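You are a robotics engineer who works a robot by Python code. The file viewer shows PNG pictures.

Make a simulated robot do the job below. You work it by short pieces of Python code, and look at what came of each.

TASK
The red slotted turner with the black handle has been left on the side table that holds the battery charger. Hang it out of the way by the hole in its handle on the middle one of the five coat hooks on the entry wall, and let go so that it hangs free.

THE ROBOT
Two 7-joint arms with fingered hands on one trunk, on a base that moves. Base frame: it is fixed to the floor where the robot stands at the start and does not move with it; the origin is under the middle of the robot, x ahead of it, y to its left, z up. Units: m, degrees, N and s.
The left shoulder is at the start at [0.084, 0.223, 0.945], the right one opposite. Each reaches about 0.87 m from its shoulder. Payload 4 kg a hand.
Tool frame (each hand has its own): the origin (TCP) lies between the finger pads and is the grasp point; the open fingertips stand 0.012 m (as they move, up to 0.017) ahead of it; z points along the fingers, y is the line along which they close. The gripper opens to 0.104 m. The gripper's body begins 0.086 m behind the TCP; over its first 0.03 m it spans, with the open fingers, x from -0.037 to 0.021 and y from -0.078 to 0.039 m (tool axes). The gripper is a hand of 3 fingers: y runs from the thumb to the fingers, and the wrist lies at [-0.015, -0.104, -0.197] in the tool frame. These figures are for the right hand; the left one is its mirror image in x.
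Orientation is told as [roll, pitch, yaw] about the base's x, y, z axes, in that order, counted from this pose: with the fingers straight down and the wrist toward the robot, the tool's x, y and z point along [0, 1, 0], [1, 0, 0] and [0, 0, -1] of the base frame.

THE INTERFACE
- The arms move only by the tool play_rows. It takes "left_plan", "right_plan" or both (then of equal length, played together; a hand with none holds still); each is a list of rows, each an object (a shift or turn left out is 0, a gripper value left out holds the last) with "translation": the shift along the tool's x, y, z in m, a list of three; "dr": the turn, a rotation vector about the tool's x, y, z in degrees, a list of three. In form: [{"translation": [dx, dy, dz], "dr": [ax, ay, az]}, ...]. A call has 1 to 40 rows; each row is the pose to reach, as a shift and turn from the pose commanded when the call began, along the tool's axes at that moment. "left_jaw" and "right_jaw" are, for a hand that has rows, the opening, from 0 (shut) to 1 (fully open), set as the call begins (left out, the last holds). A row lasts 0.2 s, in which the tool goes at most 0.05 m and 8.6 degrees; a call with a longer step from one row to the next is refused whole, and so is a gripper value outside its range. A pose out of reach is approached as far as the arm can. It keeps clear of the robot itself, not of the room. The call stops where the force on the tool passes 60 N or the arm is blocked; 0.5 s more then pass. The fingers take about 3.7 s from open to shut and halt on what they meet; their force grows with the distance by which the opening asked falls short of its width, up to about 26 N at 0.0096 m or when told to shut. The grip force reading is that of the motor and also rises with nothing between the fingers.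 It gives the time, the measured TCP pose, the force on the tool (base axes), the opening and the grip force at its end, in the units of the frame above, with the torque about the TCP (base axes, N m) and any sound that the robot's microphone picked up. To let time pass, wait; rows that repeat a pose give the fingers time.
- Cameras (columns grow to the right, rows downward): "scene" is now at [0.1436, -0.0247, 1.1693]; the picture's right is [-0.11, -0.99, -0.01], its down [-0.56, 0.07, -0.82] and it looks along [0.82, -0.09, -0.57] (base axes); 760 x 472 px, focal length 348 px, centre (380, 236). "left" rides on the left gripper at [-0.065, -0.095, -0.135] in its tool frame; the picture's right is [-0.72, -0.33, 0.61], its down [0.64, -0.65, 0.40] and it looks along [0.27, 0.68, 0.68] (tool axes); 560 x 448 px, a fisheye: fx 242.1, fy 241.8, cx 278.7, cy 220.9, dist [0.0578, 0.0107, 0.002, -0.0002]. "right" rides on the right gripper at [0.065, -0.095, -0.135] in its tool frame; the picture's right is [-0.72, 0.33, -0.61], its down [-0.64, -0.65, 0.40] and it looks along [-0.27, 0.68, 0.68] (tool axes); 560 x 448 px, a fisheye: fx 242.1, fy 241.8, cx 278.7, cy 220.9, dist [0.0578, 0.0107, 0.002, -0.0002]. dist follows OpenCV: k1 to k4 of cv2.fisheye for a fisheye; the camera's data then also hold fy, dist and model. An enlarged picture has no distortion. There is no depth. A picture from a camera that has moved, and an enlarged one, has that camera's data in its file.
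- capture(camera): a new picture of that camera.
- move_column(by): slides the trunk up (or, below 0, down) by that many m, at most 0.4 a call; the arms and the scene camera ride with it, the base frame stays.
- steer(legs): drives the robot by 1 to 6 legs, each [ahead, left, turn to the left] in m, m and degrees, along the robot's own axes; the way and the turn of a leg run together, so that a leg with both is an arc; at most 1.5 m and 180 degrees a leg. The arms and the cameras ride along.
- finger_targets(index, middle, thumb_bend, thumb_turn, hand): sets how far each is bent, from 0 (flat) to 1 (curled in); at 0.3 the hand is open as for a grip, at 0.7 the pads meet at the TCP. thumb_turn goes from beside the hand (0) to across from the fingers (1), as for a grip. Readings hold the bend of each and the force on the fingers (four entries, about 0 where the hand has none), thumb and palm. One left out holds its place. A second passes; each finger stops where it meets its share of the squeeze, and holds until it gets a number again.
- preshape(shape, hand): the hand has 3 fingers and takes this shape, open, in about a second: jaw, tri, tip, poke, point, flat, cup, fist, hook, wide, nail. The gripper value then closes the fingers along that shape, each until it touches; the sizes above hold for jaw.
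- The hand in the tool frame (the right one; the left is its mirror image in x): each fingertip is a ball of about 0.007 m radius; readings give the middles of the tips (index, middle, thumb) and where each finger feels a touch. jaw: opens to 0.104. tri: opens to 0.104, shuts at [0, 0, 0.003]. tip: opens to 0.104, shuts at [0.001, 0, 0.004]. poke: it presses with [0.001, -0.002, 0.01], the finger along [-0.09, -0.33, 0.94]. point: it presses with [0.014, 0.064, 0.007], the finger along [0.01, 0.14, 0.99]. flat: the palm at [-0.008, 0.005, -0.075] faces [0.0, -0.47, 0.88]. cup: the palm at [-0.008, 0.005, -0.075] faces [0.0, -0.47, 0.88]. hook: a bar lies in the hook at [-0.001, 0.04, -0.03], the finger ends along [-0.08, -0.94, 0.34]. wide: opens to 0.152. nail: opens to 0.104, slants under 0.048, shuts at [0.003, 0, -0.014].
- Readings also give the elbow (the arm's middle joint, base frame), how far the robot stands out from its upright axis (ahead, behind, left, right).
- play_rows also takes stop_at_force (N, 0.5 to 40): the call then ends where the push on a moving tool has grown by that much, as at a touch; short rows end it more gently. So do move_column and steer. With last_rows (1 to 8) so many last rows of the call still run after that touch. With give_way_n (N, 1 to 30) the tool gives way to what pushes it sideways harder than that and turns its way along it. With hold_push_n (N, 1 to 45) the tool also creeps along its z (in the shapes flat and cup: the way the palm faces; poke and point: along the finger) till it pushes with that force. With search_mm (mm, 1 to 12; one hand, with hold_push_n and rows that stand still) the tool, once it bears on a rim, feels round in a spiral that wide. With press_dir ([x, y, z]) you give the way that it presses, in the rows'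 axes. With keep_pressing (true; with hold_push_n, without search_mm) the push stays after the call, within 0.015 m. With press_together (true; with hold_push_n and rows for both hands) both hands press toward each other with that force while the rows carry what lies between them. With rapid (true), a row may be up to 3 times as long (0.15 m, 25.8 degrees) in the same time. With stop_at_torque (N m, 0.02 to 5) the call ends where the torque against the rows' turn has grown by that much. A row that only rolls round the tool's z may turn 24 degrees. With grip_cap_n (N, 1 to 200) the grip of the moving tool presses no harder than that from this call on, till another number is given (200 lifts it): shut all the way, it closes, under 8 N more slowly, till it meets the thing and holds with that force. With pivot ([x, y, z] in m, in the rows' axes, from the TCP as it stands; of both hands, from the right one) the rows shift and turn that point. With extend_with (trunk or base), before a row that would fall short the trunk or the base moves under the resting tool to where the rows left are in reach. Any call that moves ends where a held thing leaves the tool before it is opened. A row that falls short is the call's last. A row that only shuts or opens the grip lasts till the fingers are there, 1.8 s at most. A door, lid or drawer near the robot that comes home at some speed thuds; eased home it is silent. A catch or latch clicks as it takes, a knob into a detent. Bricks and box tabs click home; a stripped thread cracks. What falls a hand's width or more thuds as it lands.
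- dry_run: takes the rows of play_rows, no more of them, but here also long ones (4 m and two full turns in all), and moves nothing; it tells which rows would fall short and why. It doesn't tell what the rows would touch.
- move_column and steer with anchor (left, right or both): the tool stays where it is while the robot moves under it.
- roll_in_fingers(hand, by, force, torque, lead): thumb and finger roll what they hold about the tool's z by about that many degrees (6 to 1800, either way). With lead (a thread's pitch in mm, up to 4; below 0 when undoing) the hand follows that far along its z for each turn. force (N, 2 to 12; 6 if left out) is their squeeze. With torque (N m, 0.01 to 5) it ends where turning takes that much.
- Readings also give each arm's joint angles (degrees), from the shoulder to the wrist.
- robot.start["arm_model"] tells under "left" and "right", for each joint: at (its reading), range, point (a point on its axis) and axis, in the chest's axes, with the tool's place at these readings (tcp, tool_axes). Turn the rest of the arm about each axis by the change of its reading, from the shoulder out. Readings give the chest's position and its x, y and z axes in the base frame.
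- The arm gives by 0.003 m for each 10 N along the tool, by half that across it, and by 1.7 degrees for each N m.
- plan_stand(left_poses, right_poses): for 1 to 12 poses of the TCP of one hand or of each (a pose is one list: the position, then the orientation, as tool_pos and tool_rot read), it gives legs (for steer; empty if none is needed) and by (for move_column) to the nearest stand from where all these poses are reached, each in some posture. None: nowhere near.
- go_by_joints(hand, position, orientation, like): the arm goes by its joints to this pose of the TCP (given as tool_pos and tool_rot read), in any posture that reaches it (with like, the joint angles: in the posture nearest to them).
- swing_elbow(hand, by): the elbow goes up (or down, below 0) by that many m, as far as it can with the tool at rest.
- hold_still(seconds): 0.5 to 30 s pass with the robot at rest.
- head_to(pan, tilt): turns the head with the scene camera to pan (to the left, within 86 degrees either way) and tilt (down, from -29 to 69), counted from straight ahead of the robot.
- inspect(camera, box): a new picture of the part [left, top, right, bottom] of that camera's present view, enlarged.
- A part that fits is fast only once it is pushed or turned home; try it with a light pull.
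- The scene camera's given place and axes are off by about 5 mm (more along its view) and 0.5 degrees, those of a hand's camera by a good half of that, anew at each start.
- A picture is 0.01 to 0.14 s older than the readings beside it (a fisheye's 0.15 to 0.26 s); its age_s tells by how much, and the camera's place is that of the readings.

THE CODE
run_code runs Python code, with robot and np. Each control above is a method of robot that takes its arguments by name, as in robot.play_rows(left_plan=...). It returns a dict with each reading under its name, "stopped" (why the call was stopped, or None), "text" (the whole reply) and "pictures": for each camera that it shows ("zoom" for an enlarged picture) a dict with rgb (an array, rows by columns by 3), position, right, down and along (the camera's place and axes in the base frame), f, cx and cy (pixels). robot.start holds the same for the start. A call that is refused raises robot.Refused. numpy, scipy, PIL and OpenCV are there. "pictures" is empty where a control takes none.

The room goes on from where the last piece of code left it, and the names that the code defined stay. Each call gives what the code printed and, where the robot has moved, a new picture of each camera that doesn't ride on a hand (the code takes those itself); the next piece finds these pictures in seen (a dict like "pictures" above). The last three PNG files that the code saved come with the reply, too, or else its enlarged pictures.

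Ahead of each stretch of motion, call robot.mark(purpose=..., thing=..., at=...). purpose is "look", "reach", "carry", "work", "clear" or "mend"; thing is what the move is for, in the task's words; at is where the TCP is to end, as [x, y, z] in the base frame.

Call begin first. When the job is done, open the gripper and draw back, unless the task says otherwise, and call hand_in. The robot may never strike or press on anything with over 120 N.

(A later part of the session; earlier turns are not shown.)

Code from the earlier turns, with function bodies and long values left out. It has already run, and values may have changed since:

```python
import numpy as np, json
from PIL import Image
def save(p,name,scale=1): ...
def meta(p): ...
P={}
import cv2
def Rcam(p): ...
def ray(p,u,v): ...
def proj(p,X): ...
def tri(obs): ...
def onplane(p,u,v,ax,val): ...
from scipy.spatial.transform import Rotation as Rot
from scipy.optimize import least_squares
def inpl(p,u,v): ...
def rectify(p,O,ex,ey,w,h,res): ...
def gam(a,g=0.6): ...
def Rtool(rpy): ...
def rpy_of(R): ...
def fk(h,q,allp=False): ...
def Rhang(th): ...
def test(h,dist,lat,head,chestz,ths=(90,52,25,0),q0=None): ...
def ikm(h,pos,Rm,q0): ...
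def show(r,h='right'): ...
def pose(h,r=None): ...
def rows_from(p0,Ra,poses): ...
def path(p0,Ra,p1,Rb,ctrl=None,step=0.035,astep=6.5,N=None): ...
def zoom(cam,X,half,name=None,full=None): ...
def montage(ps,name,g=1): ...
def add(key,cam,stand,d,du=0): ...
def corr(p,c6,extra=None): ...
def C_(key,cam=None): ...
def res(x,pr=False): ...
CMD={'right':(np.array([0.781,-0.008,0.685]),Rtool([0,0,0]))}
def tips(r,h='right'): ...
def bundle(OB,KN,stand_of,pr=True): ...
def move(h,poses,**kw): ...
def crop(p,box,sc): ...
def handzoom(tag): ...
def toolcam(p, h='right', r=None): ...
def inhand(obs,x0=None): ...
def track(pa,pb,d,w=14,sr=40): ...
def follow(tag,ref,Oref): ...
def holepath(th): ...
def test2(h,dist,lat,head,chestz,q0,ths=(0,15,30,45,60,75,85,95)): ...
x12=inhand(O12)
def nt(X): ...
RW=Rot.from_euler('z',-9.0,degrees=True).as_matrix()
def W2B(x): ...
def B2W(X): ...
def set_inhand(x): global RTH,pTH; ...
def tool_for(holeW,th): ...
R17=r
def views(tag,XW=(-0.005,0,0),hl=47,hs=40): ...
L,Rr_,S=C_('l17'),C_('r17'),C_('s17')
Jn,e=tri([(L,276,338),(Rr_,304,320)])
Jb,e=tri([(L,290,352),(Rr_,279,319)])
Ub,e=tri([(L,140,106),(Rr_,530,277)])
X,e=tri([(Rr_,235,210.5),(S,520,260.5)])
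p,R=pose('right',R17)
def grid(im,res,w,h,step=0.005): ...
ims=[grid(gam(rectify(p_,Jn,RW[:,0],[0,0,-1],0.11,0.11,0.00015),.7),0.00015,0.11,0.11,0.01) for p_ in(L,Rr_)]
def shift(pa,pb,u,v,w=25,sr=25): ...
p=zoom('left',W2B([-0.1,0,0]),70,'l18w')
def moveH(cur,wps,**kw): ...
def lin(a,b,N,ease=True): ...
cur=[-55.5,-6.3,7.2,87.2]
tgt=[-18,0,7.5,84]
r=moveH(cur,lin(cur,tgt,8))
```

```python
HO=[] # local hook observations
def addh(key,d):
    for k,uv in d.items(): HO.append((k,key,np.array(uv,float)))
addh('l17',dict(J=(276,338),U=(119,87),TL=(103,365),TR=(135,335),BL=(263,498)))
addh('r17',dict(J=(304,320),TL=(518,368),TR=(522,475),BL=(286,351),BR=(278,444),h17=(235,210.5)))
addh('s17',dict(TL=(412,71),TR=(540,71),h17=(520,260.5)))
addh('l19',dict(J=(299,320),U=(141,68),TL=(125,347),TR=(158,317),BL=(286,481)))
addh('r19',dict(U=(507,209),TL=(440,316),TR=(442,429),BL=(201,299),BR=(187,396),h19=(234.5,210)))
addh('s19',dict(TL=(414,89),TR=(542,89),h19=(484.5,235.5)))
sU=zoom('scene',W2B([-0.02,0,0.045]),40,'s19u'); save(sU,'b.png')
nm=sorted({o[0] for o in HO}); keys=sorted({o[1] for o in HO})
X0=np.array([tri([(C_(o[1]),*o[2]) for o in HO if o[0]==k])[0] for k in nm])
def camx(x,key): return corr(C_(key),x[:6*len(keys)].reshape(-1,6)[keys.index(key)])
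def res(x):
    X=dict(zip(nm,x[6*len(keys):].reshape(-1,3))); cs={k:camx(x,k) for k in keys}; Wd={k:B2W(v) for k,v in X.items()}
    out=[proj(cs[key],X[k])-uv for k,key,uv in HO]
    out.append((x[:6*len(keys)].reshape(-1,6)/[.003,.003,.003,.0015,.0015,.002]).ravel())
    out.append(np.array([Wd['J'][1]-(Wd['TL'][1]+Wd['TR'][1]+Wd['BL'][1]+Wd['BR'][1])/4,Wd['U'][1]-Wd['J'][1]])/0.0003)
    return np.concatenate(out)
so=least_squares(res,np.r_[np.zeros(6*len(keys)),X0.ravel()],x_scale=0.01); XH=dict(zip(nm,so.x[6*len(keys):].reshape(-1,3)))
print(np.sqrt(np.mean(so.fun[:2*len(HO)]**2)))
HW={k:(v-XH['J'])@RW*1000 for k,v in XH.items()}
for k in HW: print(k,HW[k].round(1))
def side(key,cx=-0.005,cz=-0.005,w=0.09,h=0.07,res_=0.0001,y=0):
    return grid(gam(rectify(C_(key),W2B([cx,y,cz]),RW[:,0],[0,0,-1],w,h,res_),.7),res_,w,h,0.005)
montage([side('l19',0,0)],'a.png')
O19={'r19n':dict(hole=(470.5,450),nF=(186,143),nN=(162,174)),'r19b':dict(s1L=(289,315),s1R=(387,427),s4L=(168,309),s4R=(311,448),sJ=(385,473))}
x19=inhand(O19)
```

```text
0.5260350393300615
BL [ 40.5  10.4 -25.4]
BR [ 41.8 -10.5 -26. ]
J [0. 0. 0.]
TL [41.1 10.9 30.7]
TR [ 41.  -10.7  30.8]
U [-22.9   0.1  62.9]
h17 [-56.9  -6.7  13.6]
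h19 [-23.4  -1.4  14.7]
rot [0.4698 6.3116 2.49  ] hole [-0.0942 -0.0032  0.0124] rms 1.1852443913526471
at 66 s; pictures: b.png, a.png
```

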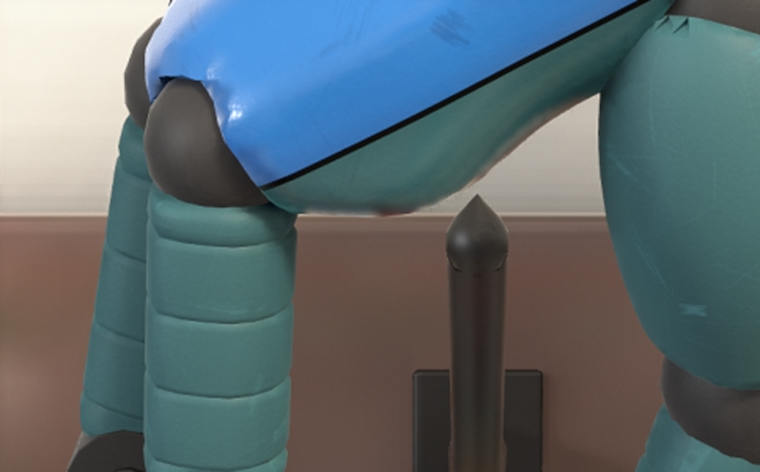

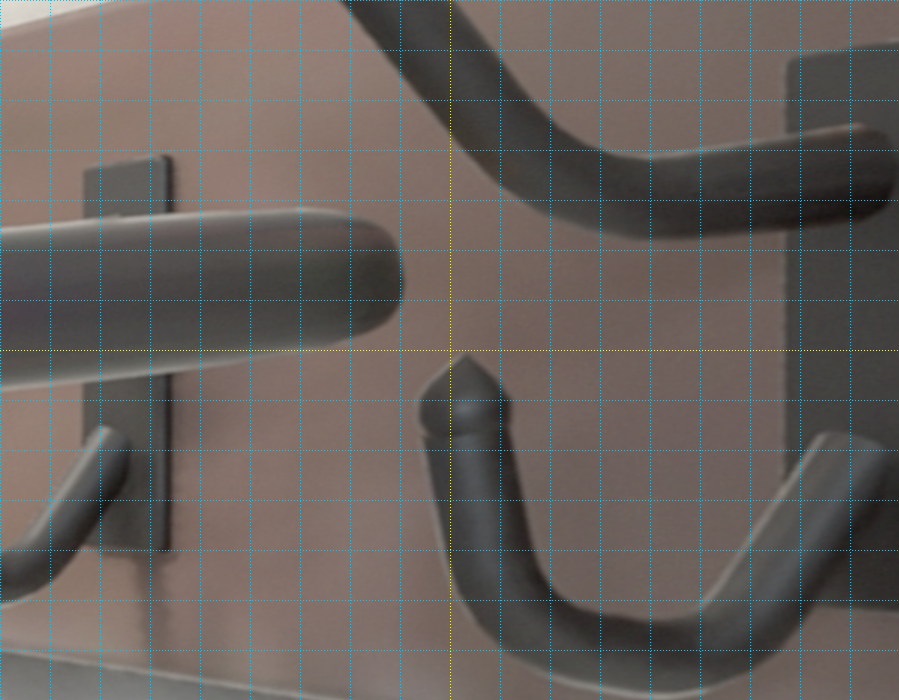

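```python
set_inhand(np.r_[np.radians([0.6,6.3,2.3]),-0.0943,-0.0030,0.0120])
def moveH(cur,wps,**kw):
    _,Ra=pose('right'); p0=W2B(np.array(cur[:3])/1000)-Ra@pTH
    err=Rot.from_matrix(Ra@tool_for([0,0,0],cur[3])[1].T).as_rotvec(); print('orientation off by',np.degrees(RW.T@err).round(2))
    poses=[]; K=min(len(wps),6)
    for i,w in enumerate(wps):
        R=Rot.from_rotvec(err*max(0,1-(i+1)/K)).as_matrix()@tool_for([0,0,0],w[3])[1]
        poses.append((W2B(np.array(w[:3])/1000)-R@pTH,R))
    r=robot.play_rows(right_plan=rows_from(p0,Ra,poses),**kw); show(r); CMD['right']=pose('right',r); return r
def views(tag,XW=(-0.003,0,0),hl=47,hs=40,cz=0):
    X=W2B(XW); a=zoom('left',X,hl,'l'+tag); b=zoom('scene',X,hs,'s'+tag); hz=handzoom(tag)
    p=robot.inspect(camera='right',box=[290,290,384,384])['pictures']['zoom']; p['cam']='right'; P['r'+tag]=p
    montage([side('l'+tag,0,cz)],'a.png'); montage([b,p],'b.png',.7); montage(hz,'c.png',.75)
cur=[-21.3,-0.7,7.2,84]; tgt=[-3.5,0,7.1,84]
robot.mark(purpose='carry',thing='red slotted turner',at=tool_for(np.array(tgt[:3])/1000,tgt[3])[0].tolist())
r=moveH(cur,lin(cur,tgt,8)); R20=r
views('20')
```

```text
orientation off by [ 1.87 -0.43 -0.58]
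t 67.6 stopped: None
   tool_pos [0.7823, -1.4589, 1.6945]
   tool_rot [-14.4, -0.2, 83.2]
   force [0.7, 0.2, -0.6]
   moment [-0.03, -0.07, -0.01]
   gripper_width 0.0091
   grip_force 16.1
   finger forces [8.2, 8.3, 0.1, 0.0, 16.8, 0.1]
   fingertips [[0.0051, 0.0107, 0.0037], [-0.0117, 0.0129, 0.0053], [-0.0008, -0.0163, 0.0038]]
   joint angles [103.4, 31.9, -28.6, 61.3, 94.0, -100.8, -35.8]
   elbow [0.5421, -1.6918, 1.6548]
   {"right joints allow a turn about the tool's z of": [170.0, -20.0], 'trunk travel left (down, up)': [-0.93, 0.01], 'robot x, y, heading': [0.1964, -1.3843, -8.4], 'stands out': [0.643, 0.334, 0.504, 0.331], 'chest position': [0.2157, -1.385, 1.5181], 'head pan, tilt': [0.1, 16.1]}
   {'right_touch': [[0.0047, 0.0072, 0.0041], [-0.0118, 0.0081, 0.0051], [-0.002, -0.0116, 0.004]], "right joints allow a turn about the tool's z of": [170.0, -20.0]}
at 68 s; pictures: scene, a.png, b.png, c.png
```

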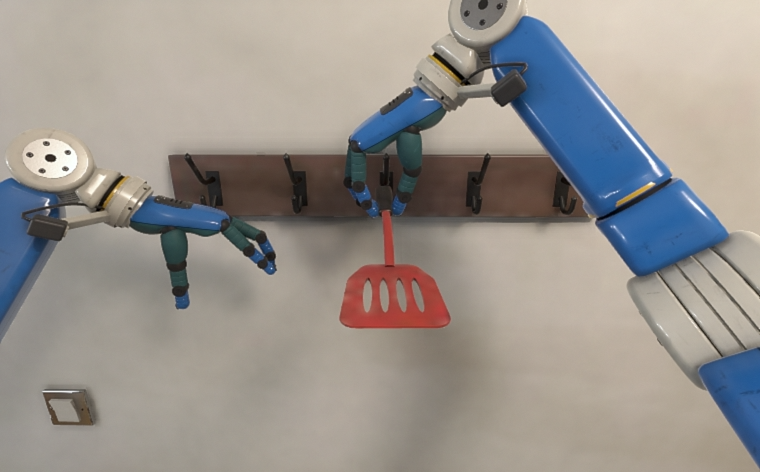

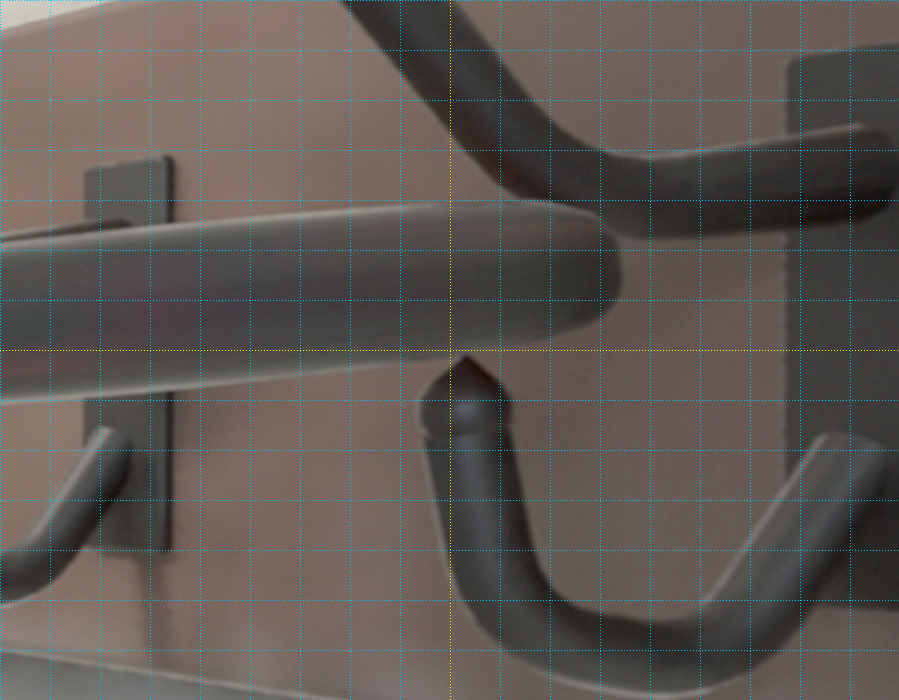

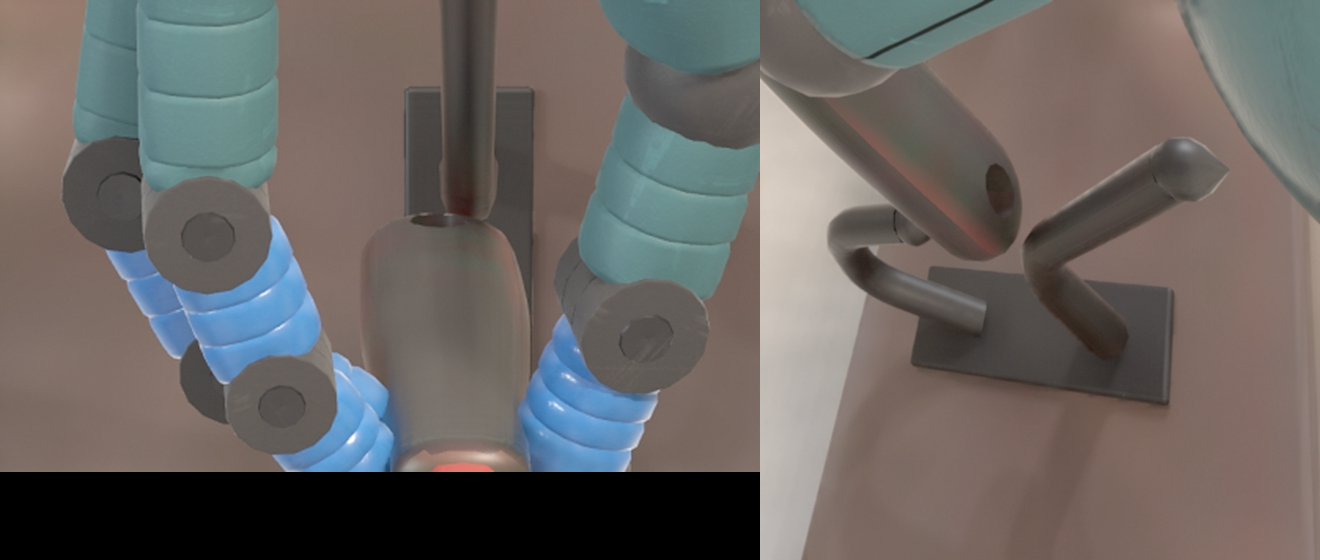

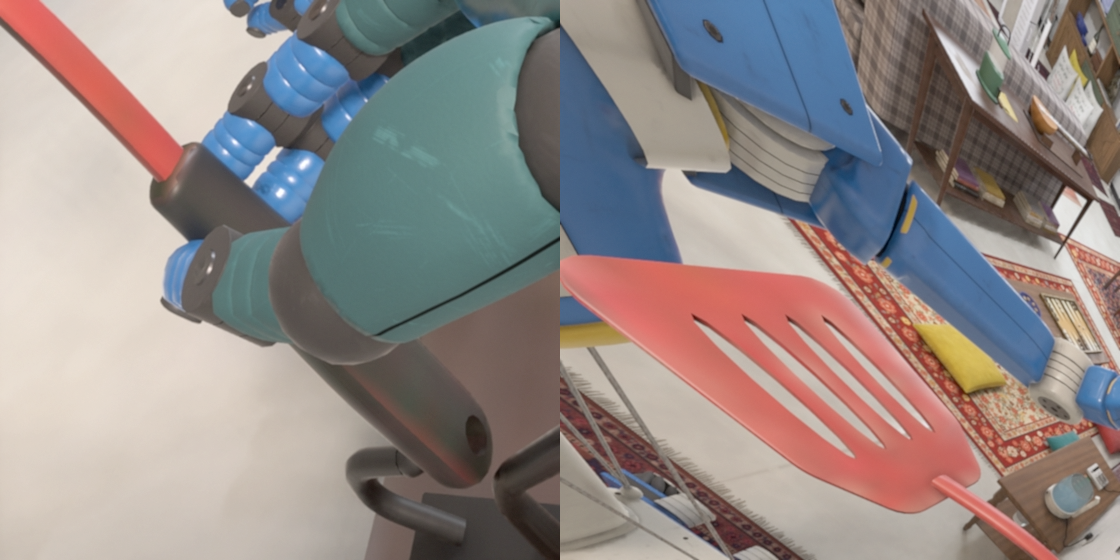

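```python
O20={'r20n':dict(hole=(476.5,435.5),nF=(184,149),nN=(161,181)),'r20b':dict(s1L=(261,316),s1R=(376,432),s4L=(131,315),s4R=(296,461),sJ=(376,481))}
x20=inhand(O20)
set_inhand(np.r_[np.radians([1.0,6.4,1.0]),-0.0943,-0.0006,0.0122])
cur=[-2.8,5.0,7.6,84]; tgt=[-2.3,0.5,7.0,84]
robot.mark(purpose='carry',thing='red slotted turner',at=tool_for(np.array(tgt[:3])/1000,tgt[3])[0].tolist())
r=moveH(cur,lin(cur,tgt,3)); R21=r
views('21')
```

```text
rot [-0.1369  6.0585 -0.3441] hole [-0.0951  0.0011  0.0123] rms 1.2413943785477561
orientation off by [-0.59 -0.01  1.03]
t 68.4 stopped: None
   tool_pos [0.7828, -1.4618, 1.6939]
   tool_rot [-14.4, -0.5, 82.7]
   force [-0.3, -0.8, -1.1]
   moment [0.0, -0.01, -0.02]
   gripper_width 0.0092
   grip_force 16.0
   finger forces [8.5, 8.3, 0.1, 0.1, 17.0, 0.0]
   fingertips [[0.0051, 0.0107, 0.0037], [-0.0117, 0.0129, 0.0053], [-0.0008, -0.0163, 0.0038]]
   joint angles [102.9, 32.3, -28.4, 62.1, 93.9, -100.4, -35.2]
   elbow [0.5402, -1.693, 1.6517]
   {"right joints allow a turn about the tool's z of": [170.0, -30.0], 'trunk travel left (down, up)': [-0.93, 0.01], 'robot x, y, heading': [0.1964, -1.3843, -8.3], 'stands out': [0.643, 0.334, 0.504, 0.334], 'chest position': [0.2157, -1.3852, 1.5181], 'head pan, tilt': [0.1, 16.1]}
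   {'right_touch': [[0.0048, 0.0076, 0.0037], [-0.0123, 0.0083, 0.0051], [-0.0003, -0.0117, 0.0041]], "right joints allow a turn about the tool's z of": [170.0, -30.0]}
at 68 s; pictures: scene, a.png, b.png, c.png
```

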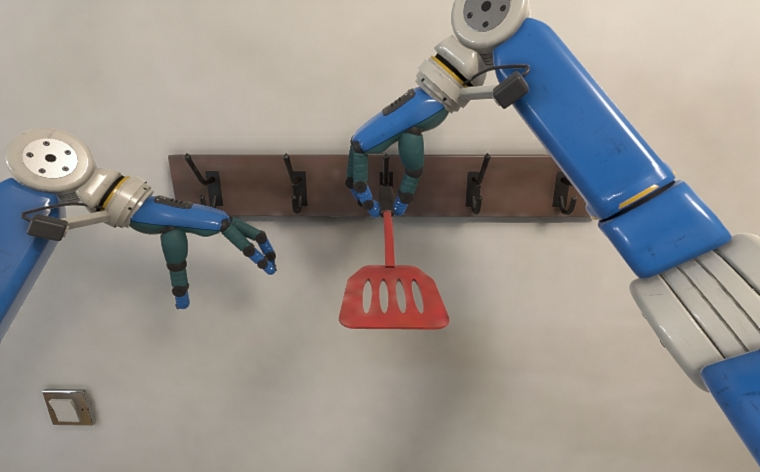

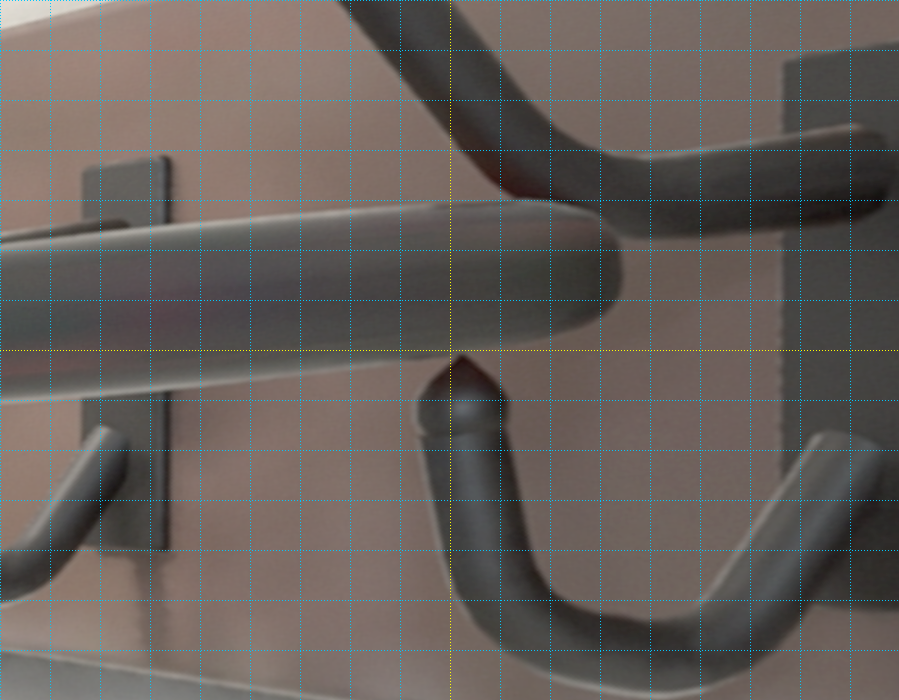

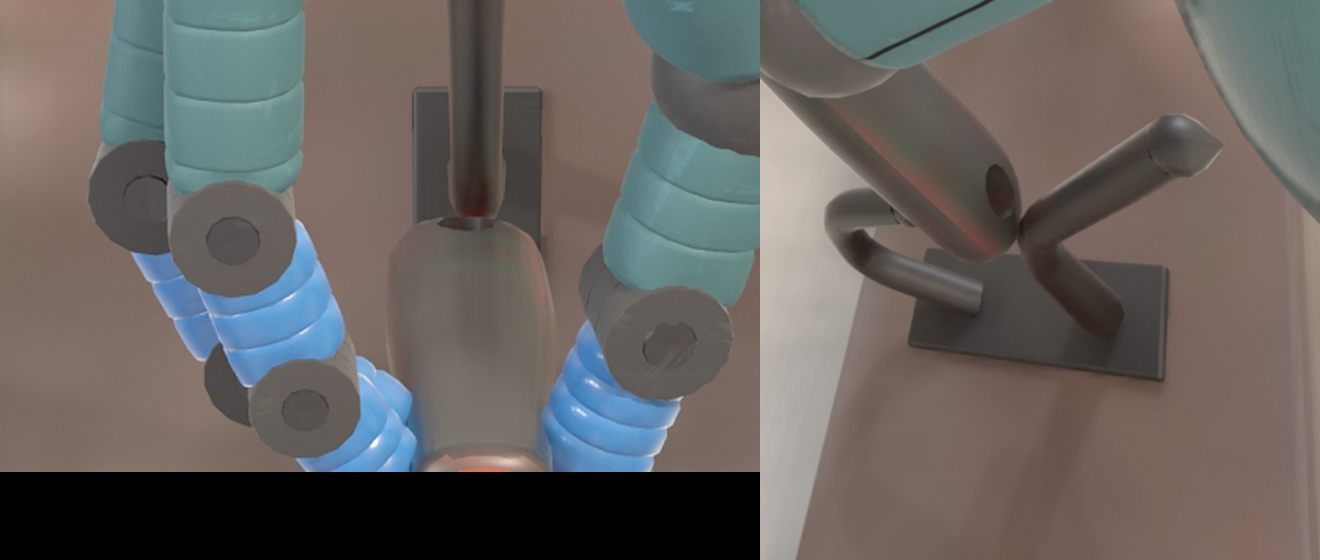

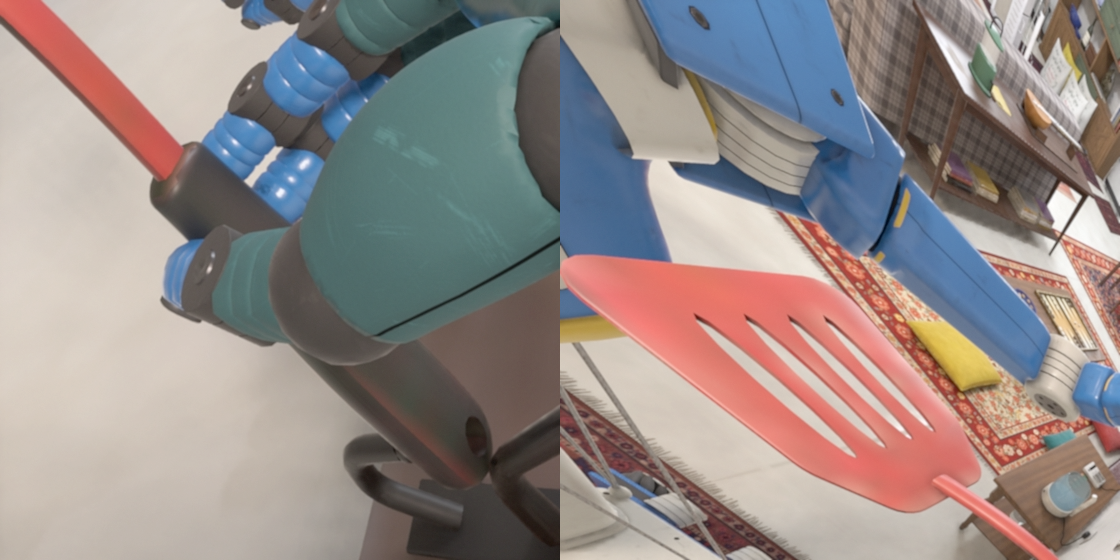

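```python
views('22')
def reg(key,d):
    p=C_(key)
    def f(x):
        q=corr(p,x); return np.concatenate([proj(q,W2B(HW[k]/1000))-uv for k,uv in d.items()]+[x/[.004,.004,.004,.002,.002,.003]])
    return corr(p,least_squares(f,np.zeros(6),x_scale=0.01).x)
qr=reg('r21',dict(U=(463,145),TL=(406,266),TR=(403,378),BL=(166,249),BR=(148,345)))
qs=reg('s21',dict(TL=(414,89),TR=(541,89)))
X,e=tri([(qr,239.5,191.5),(qs,466,223.5)]); print(B2W(X)*1000,e)
```

```text
[-2.1767  1.9217 14.1437] [0.0004, 0.0004]
at 68 s; pictures: a.png, b.png, c.png
```

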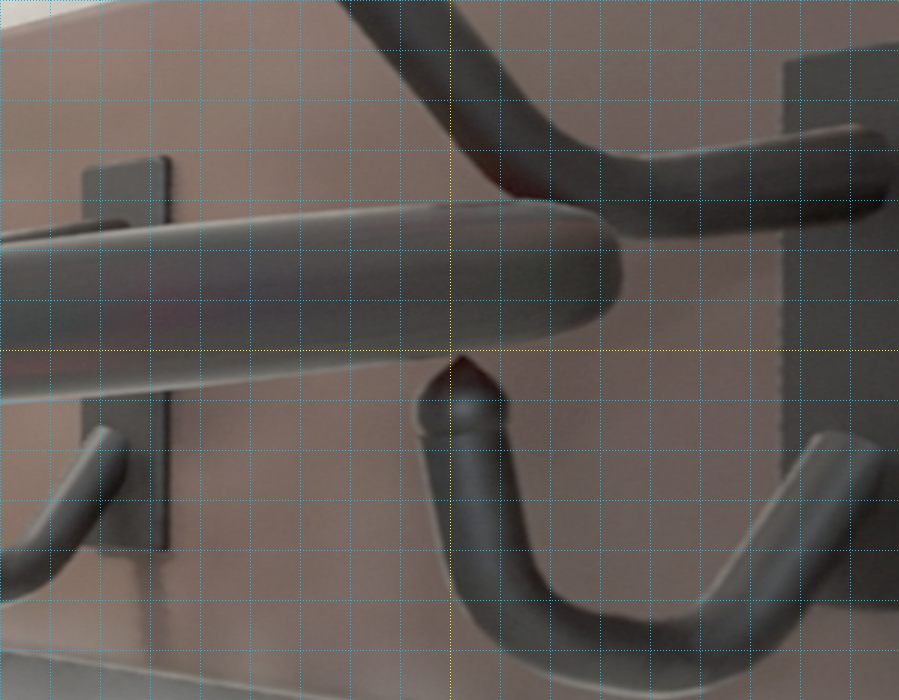

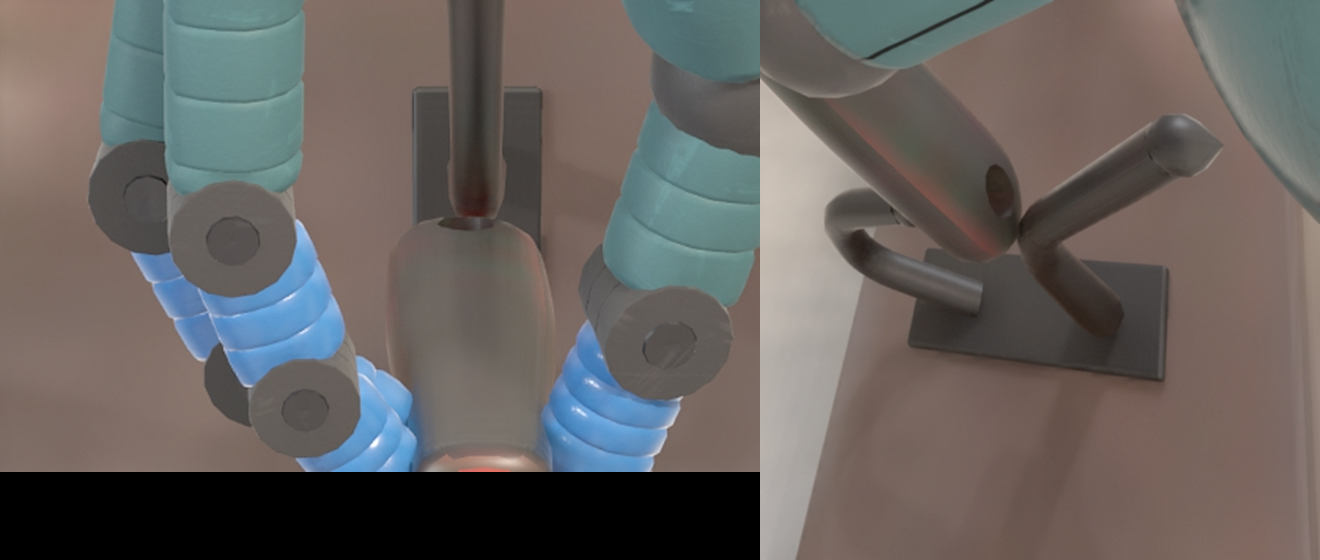

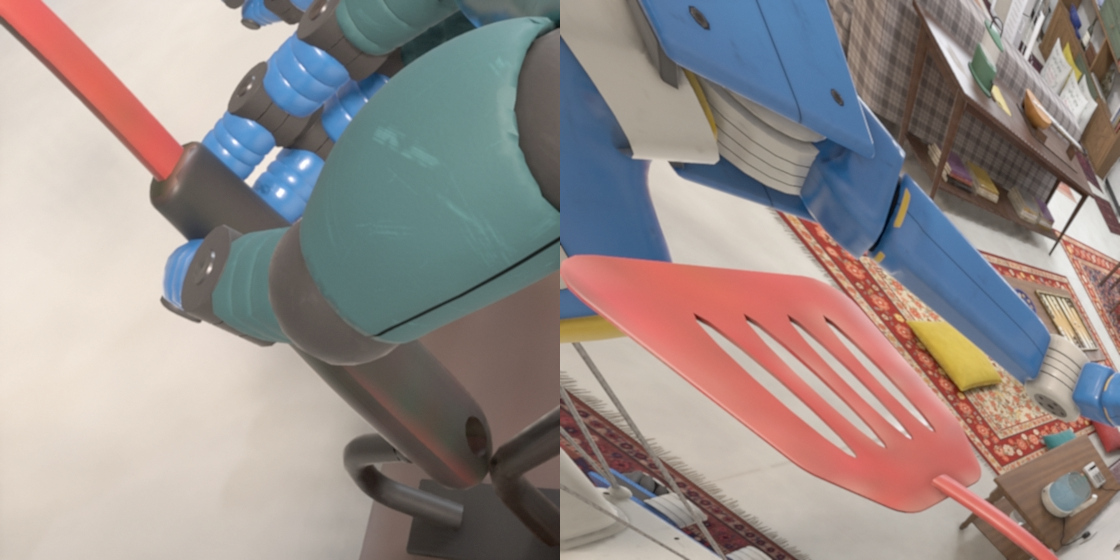

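```python
cur=[-1.2,1.8,7.4,84]; mid=[-1.0,0.2,5.5,83.5]; tgt=[-0.3,0.2,0.3,83]
robot.mark(purpose='carry',thing='red slotted turner',at=tool_for(np.array(tgt[:3])/1000,tgt[3])[0].tolist())
r=moveH(cur,lin(cur,mid,2,False)+lin(mid,tgt,4,False)); R23=r
views('23')
```

```text
orientation off by [-0.29  0.    0.53]
t 70.0 stopped: None
   tool_pos [0.7845, -1.4628, 1.6857]
   tool_rot [-15.0, -0.8, 82.1]
   force [0.5, -0.2, -0.9]
   moment [-0.03, -0.05, 0.03]
   gripper_width 0.0094
   grip_force 15.8
   finger forces [9.1, 8.1, 0.1, 0.0, 17.3, 0.0]
   fingertips [[0.0061, 0.0119, 0.0033], [-0.0116, 0.0117, 0.005], [-0.0008, -0.0163, 0.0038]]
   joint angles [101.1, 32.9, -28.3, 64.9, 93.3, -99.4, -34.2]
   elbow [0.5459, -1.6972, 1.6432]
   {"right joints allow a turn about the tool's z of": [170.0, -30.0], 'trunk travel left (down, up)': [-0.93, 0.01], 'robot x, y, heading': [0.1964, -1.3843, -8.4], 'stands out': [0.643, 0.334, 0.504, 0.341], 'chest position': [0.2157, -1.3851, 1.5181], 'head pan, tilt': [0.1, 16.1]}
   {'right_touch': [[0.0055, 0.0073, 0.0037], [-0.0115, 0.0082, 0.0052], [-0.001, -0.012, 0.0036]], "right joints allow a turn about the tool's z of": [170.0, -30.0]}
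at 70 s; pictures: scene, a.png, b.png, c.png
```

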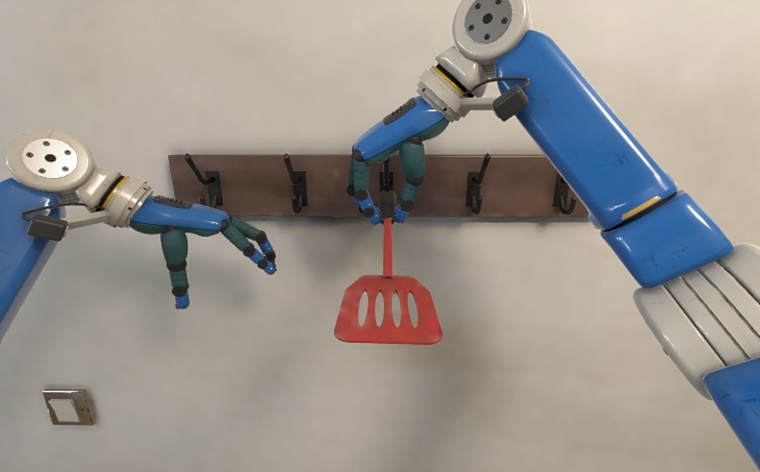

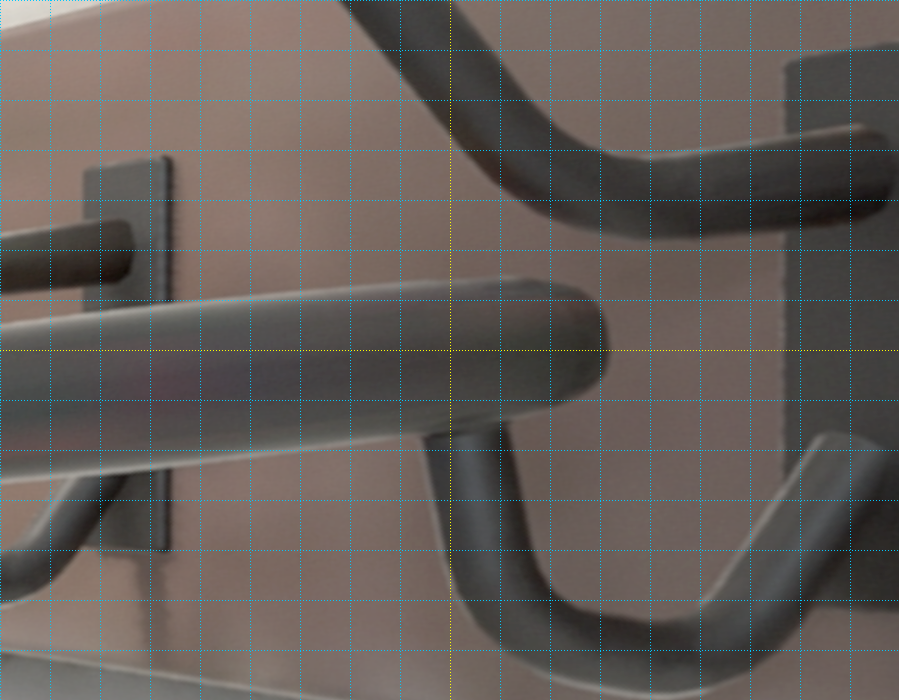

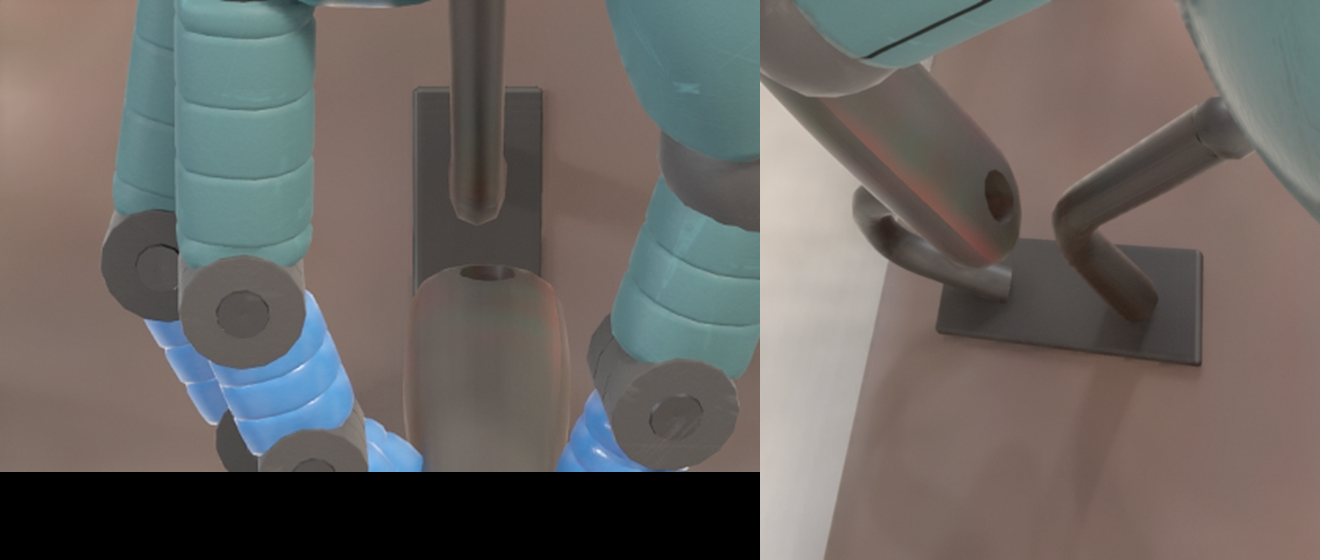

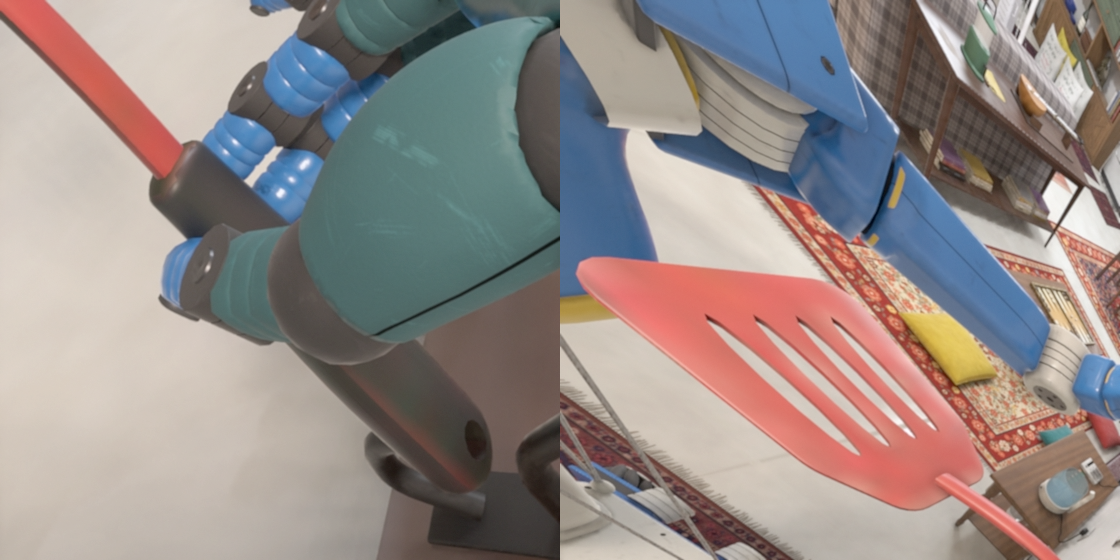

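```python
from scipy.interpolate import splprep,splev
CL=np.array([(-1.0,-1.0),(0.2,-8.3),(1.3,-14.6),(2.5,-20.6),(3.8,-23.8),(6.2,-26.6),(10,-28.8),(15,-30),(20,-30.4),(25,-29.4),(29,-26),(33,-19.5)])
tck,_=splprep(CL.T,s=0.1); c_=np.array(splev(np.linspace(0,1,600),tck)).T; sL=np.r_[0,np.cumsum(np.linalg.norm(np.diff(c_,axis=0),axis=1))]
def onrod(s_):
    g=lambda a:np.array([np.interp(a,sL,c_[:,0]),np.interp(a,sL,c_[:,1])])
    a,m,b=g(s_-6.5),g(s_),g(s_+6.5); c=0.5*m+0.25*(a+b); d=b-a
    return np.array([c[0],0,c[1],np.degrees(np.arctan2(-d[1],d[0]))])
for s_ in range(8,44,2): print(s_,onrod(s_).round(1))
cur=[-0.4,-1.4,0.0,83]; mid=[0.1,-0.2,-5,81.5]; tgt=onrod(15)
robot.mark(purpose='carry',thing='red slotted turner',at=tool_for(np.array(tgt[:3])/1000,tgt[3])[0].tolist())
r=moveH(cur,lin(cur,mid,3,False)+lin(mid,tgt,5,False)); R24=r
views('24',XW=(0,0,-0.015),cz=-0.015)
```

```text
8 [ 0.3  0.  -8.9 80.2]
10 [  0.6   0.  -10.9  80.5]
12 [  1.    0.  -12.8  80.5]
14 [  1.4   0.  -14.8  79.7]
16 [  1.8   0.  -16.7  77.5]
18 [  2.3   0.  -18.6  73.9]
20 [  3.    0.  -20.5  68.7]
22 [  3.8   0.  -22.2  62. ]
24 [  4.8   0.  -23.8  54.2]
26 [  6.1   0.  -25.2  45.9]
28 [  7.5   0.  -26.5  37.7]
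30 [  9.    0.  -27.6  30. ]
32 [ 10.7   0.  -28.4  22.9]
34 [ 12.6   0.  -29.1  16.4]
36 [ 14.4   0.  -29.6  10.6]
38 [ 16.4   0.  -29.9   5.3]
40 [ 18.3   0.  -29.9  -0.3]
42 [ 20.2   0.  -29.8  -6.8]
orientation off by [ 0.03  0.41 -0.08]
t 71.9 stopped: None
   tool_pos [0.7874, -1.4616, 1.6608]
   tool_rot [-19.7, -0.6, 81.8]
   force [-0.9, 0.6, -0.2]
   moment [-0.03, -0.1, 0.01]
   gripper_width 0.0103
   grip_force 16.0
   finger forces [9.2, 9.1, 0.1, 0.0, 17.7, 0.0]
   fingertips [[0.0061, 0.0119, 0.0033], [-0.011, 0.0128, 0.0054], [0.0004, -0.0173, 0.0031]]
   joint angles [96.3, 34.6, -28.5, 73.9, 90.4, -95.5, -33.2]
   elbow [0.5457, -1.7195, 1.6189]
   {"right joints allow a turn about the tool's z of": [190.0, -40.0], 'trunk travel left (down, up)': [-0.93, 0.01], 'robot x, y, heading': [0.1964, -1.3843, -8.3], 'stands out': [0.643, 0.334, 0.504, 0.357], 'chest position': [0.2159, -1.3848, 1.5181], 'head pan, tilt': [0.1, 16.1]}
   {'right_touch': [[0.0059, 0.007, 0.0037], [-0.0121, 0.0078, 0.0047], [-0.0013, -0.0119, 0.0022]], "right joints allow a turn about the tool's z of": [190.0, -40.0]}
at 72 s; pictures: scene, a.png, b.png, c.png
```

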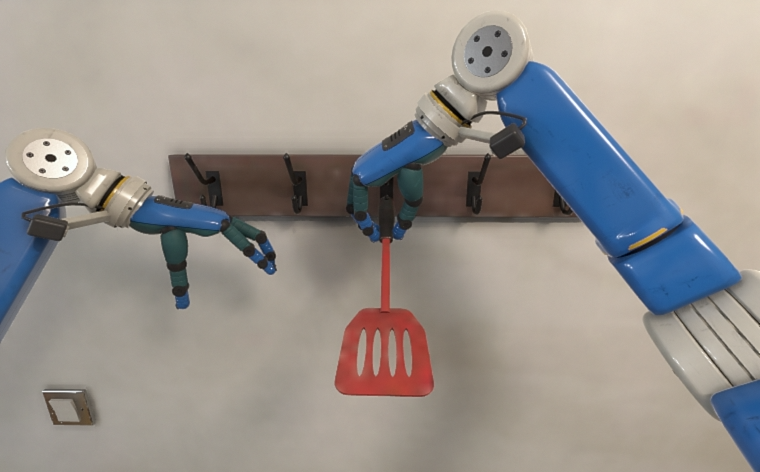

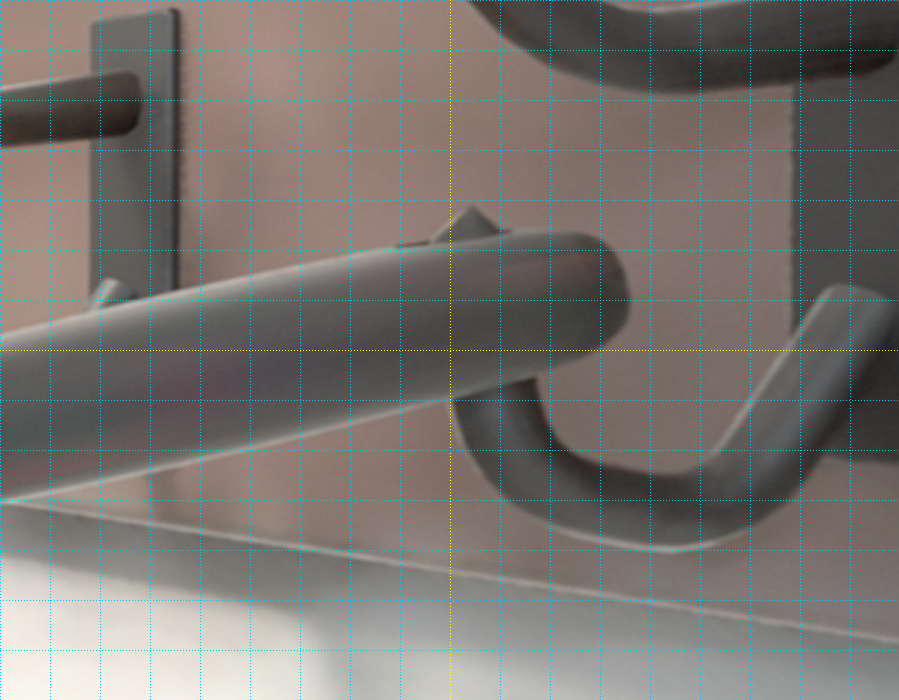

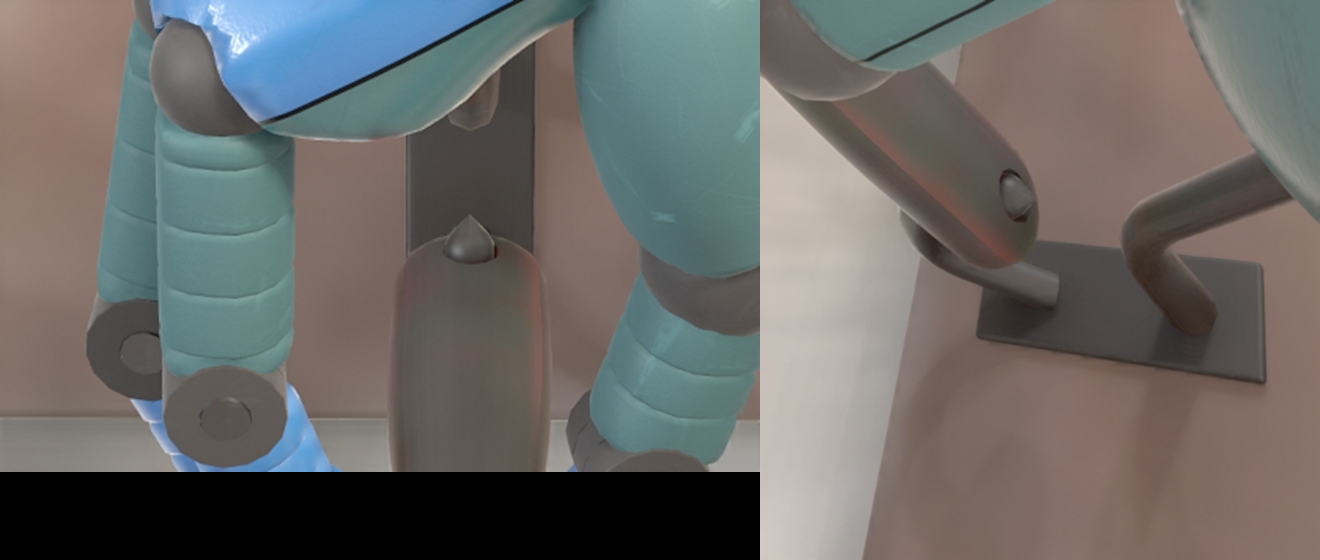

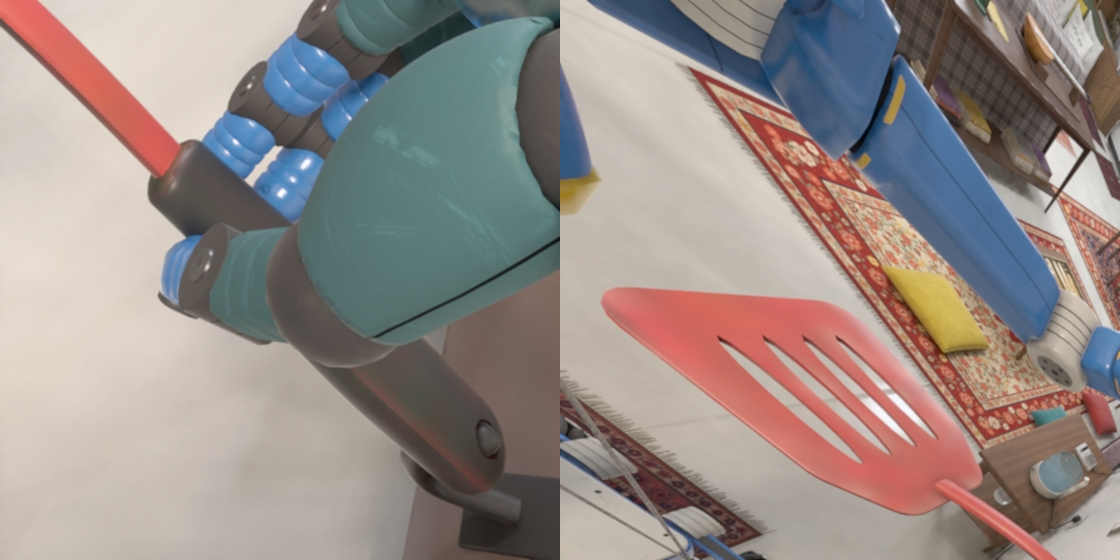

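```python
r=robot.hold_still(seconds=0.8); show(r); print('mean force in W',np.array(r['right_mean force'])@RW)
views('25',XW=(0,0,-0.015),cz=-0.015)
Image.fromarray(gam(crop(P['r25'],(190,130,330,280),6),.6)).save('c.png')
```

```text
t 72.7 stopped: None
   tool_pos [0.7872, -1.4611, 1.6613]
   tool_rot [-19.7, -0.6, 81.8]
   force [0.4, 0.2, -0.9]
   moment [0.01, -0.09, 0.04]
   gripper_width 0.0103
   grip_force 16.3
   finger forces [9.4, 8.8, 0.1, 0.1, 17.9, 0.1]
   fingertips [[0.0061, 0.0119, 0.0033], [-0.011, 0.0128, 0.0054], [0.0004, -0.0173, 0.0031]]
   joint angles [96.4, 34.5, -28.5, 73.8, 90.4, -95.5, -33.2]
   elbow [0.5434, -1.7177, 1.623]
   {'trunk travel left (down, up)': [-0.93, 0.01], 'robot x, y, heading': [0.1964, -1.3843, -8.4], 'stands out': [0.643, 0.334, 0.504, 0.356], 'chest position': [0.2156, -1.3849, 1.5181], 'head pan, tilt': [0.1, 16.1]}
   {'right_mean force': [0.21, 0.08, -0.46], 'right_touch': [[0.0058, 0.007, 0.0042], [-0.0127, 0.0073, 0.0046], [-0.0006, -0.0118, 0.0032]]}
mean force in W [ 0.1949  0.1119 -0.46  ]
at 73 s; pictures: scene, a.png, b.png, c.png
```

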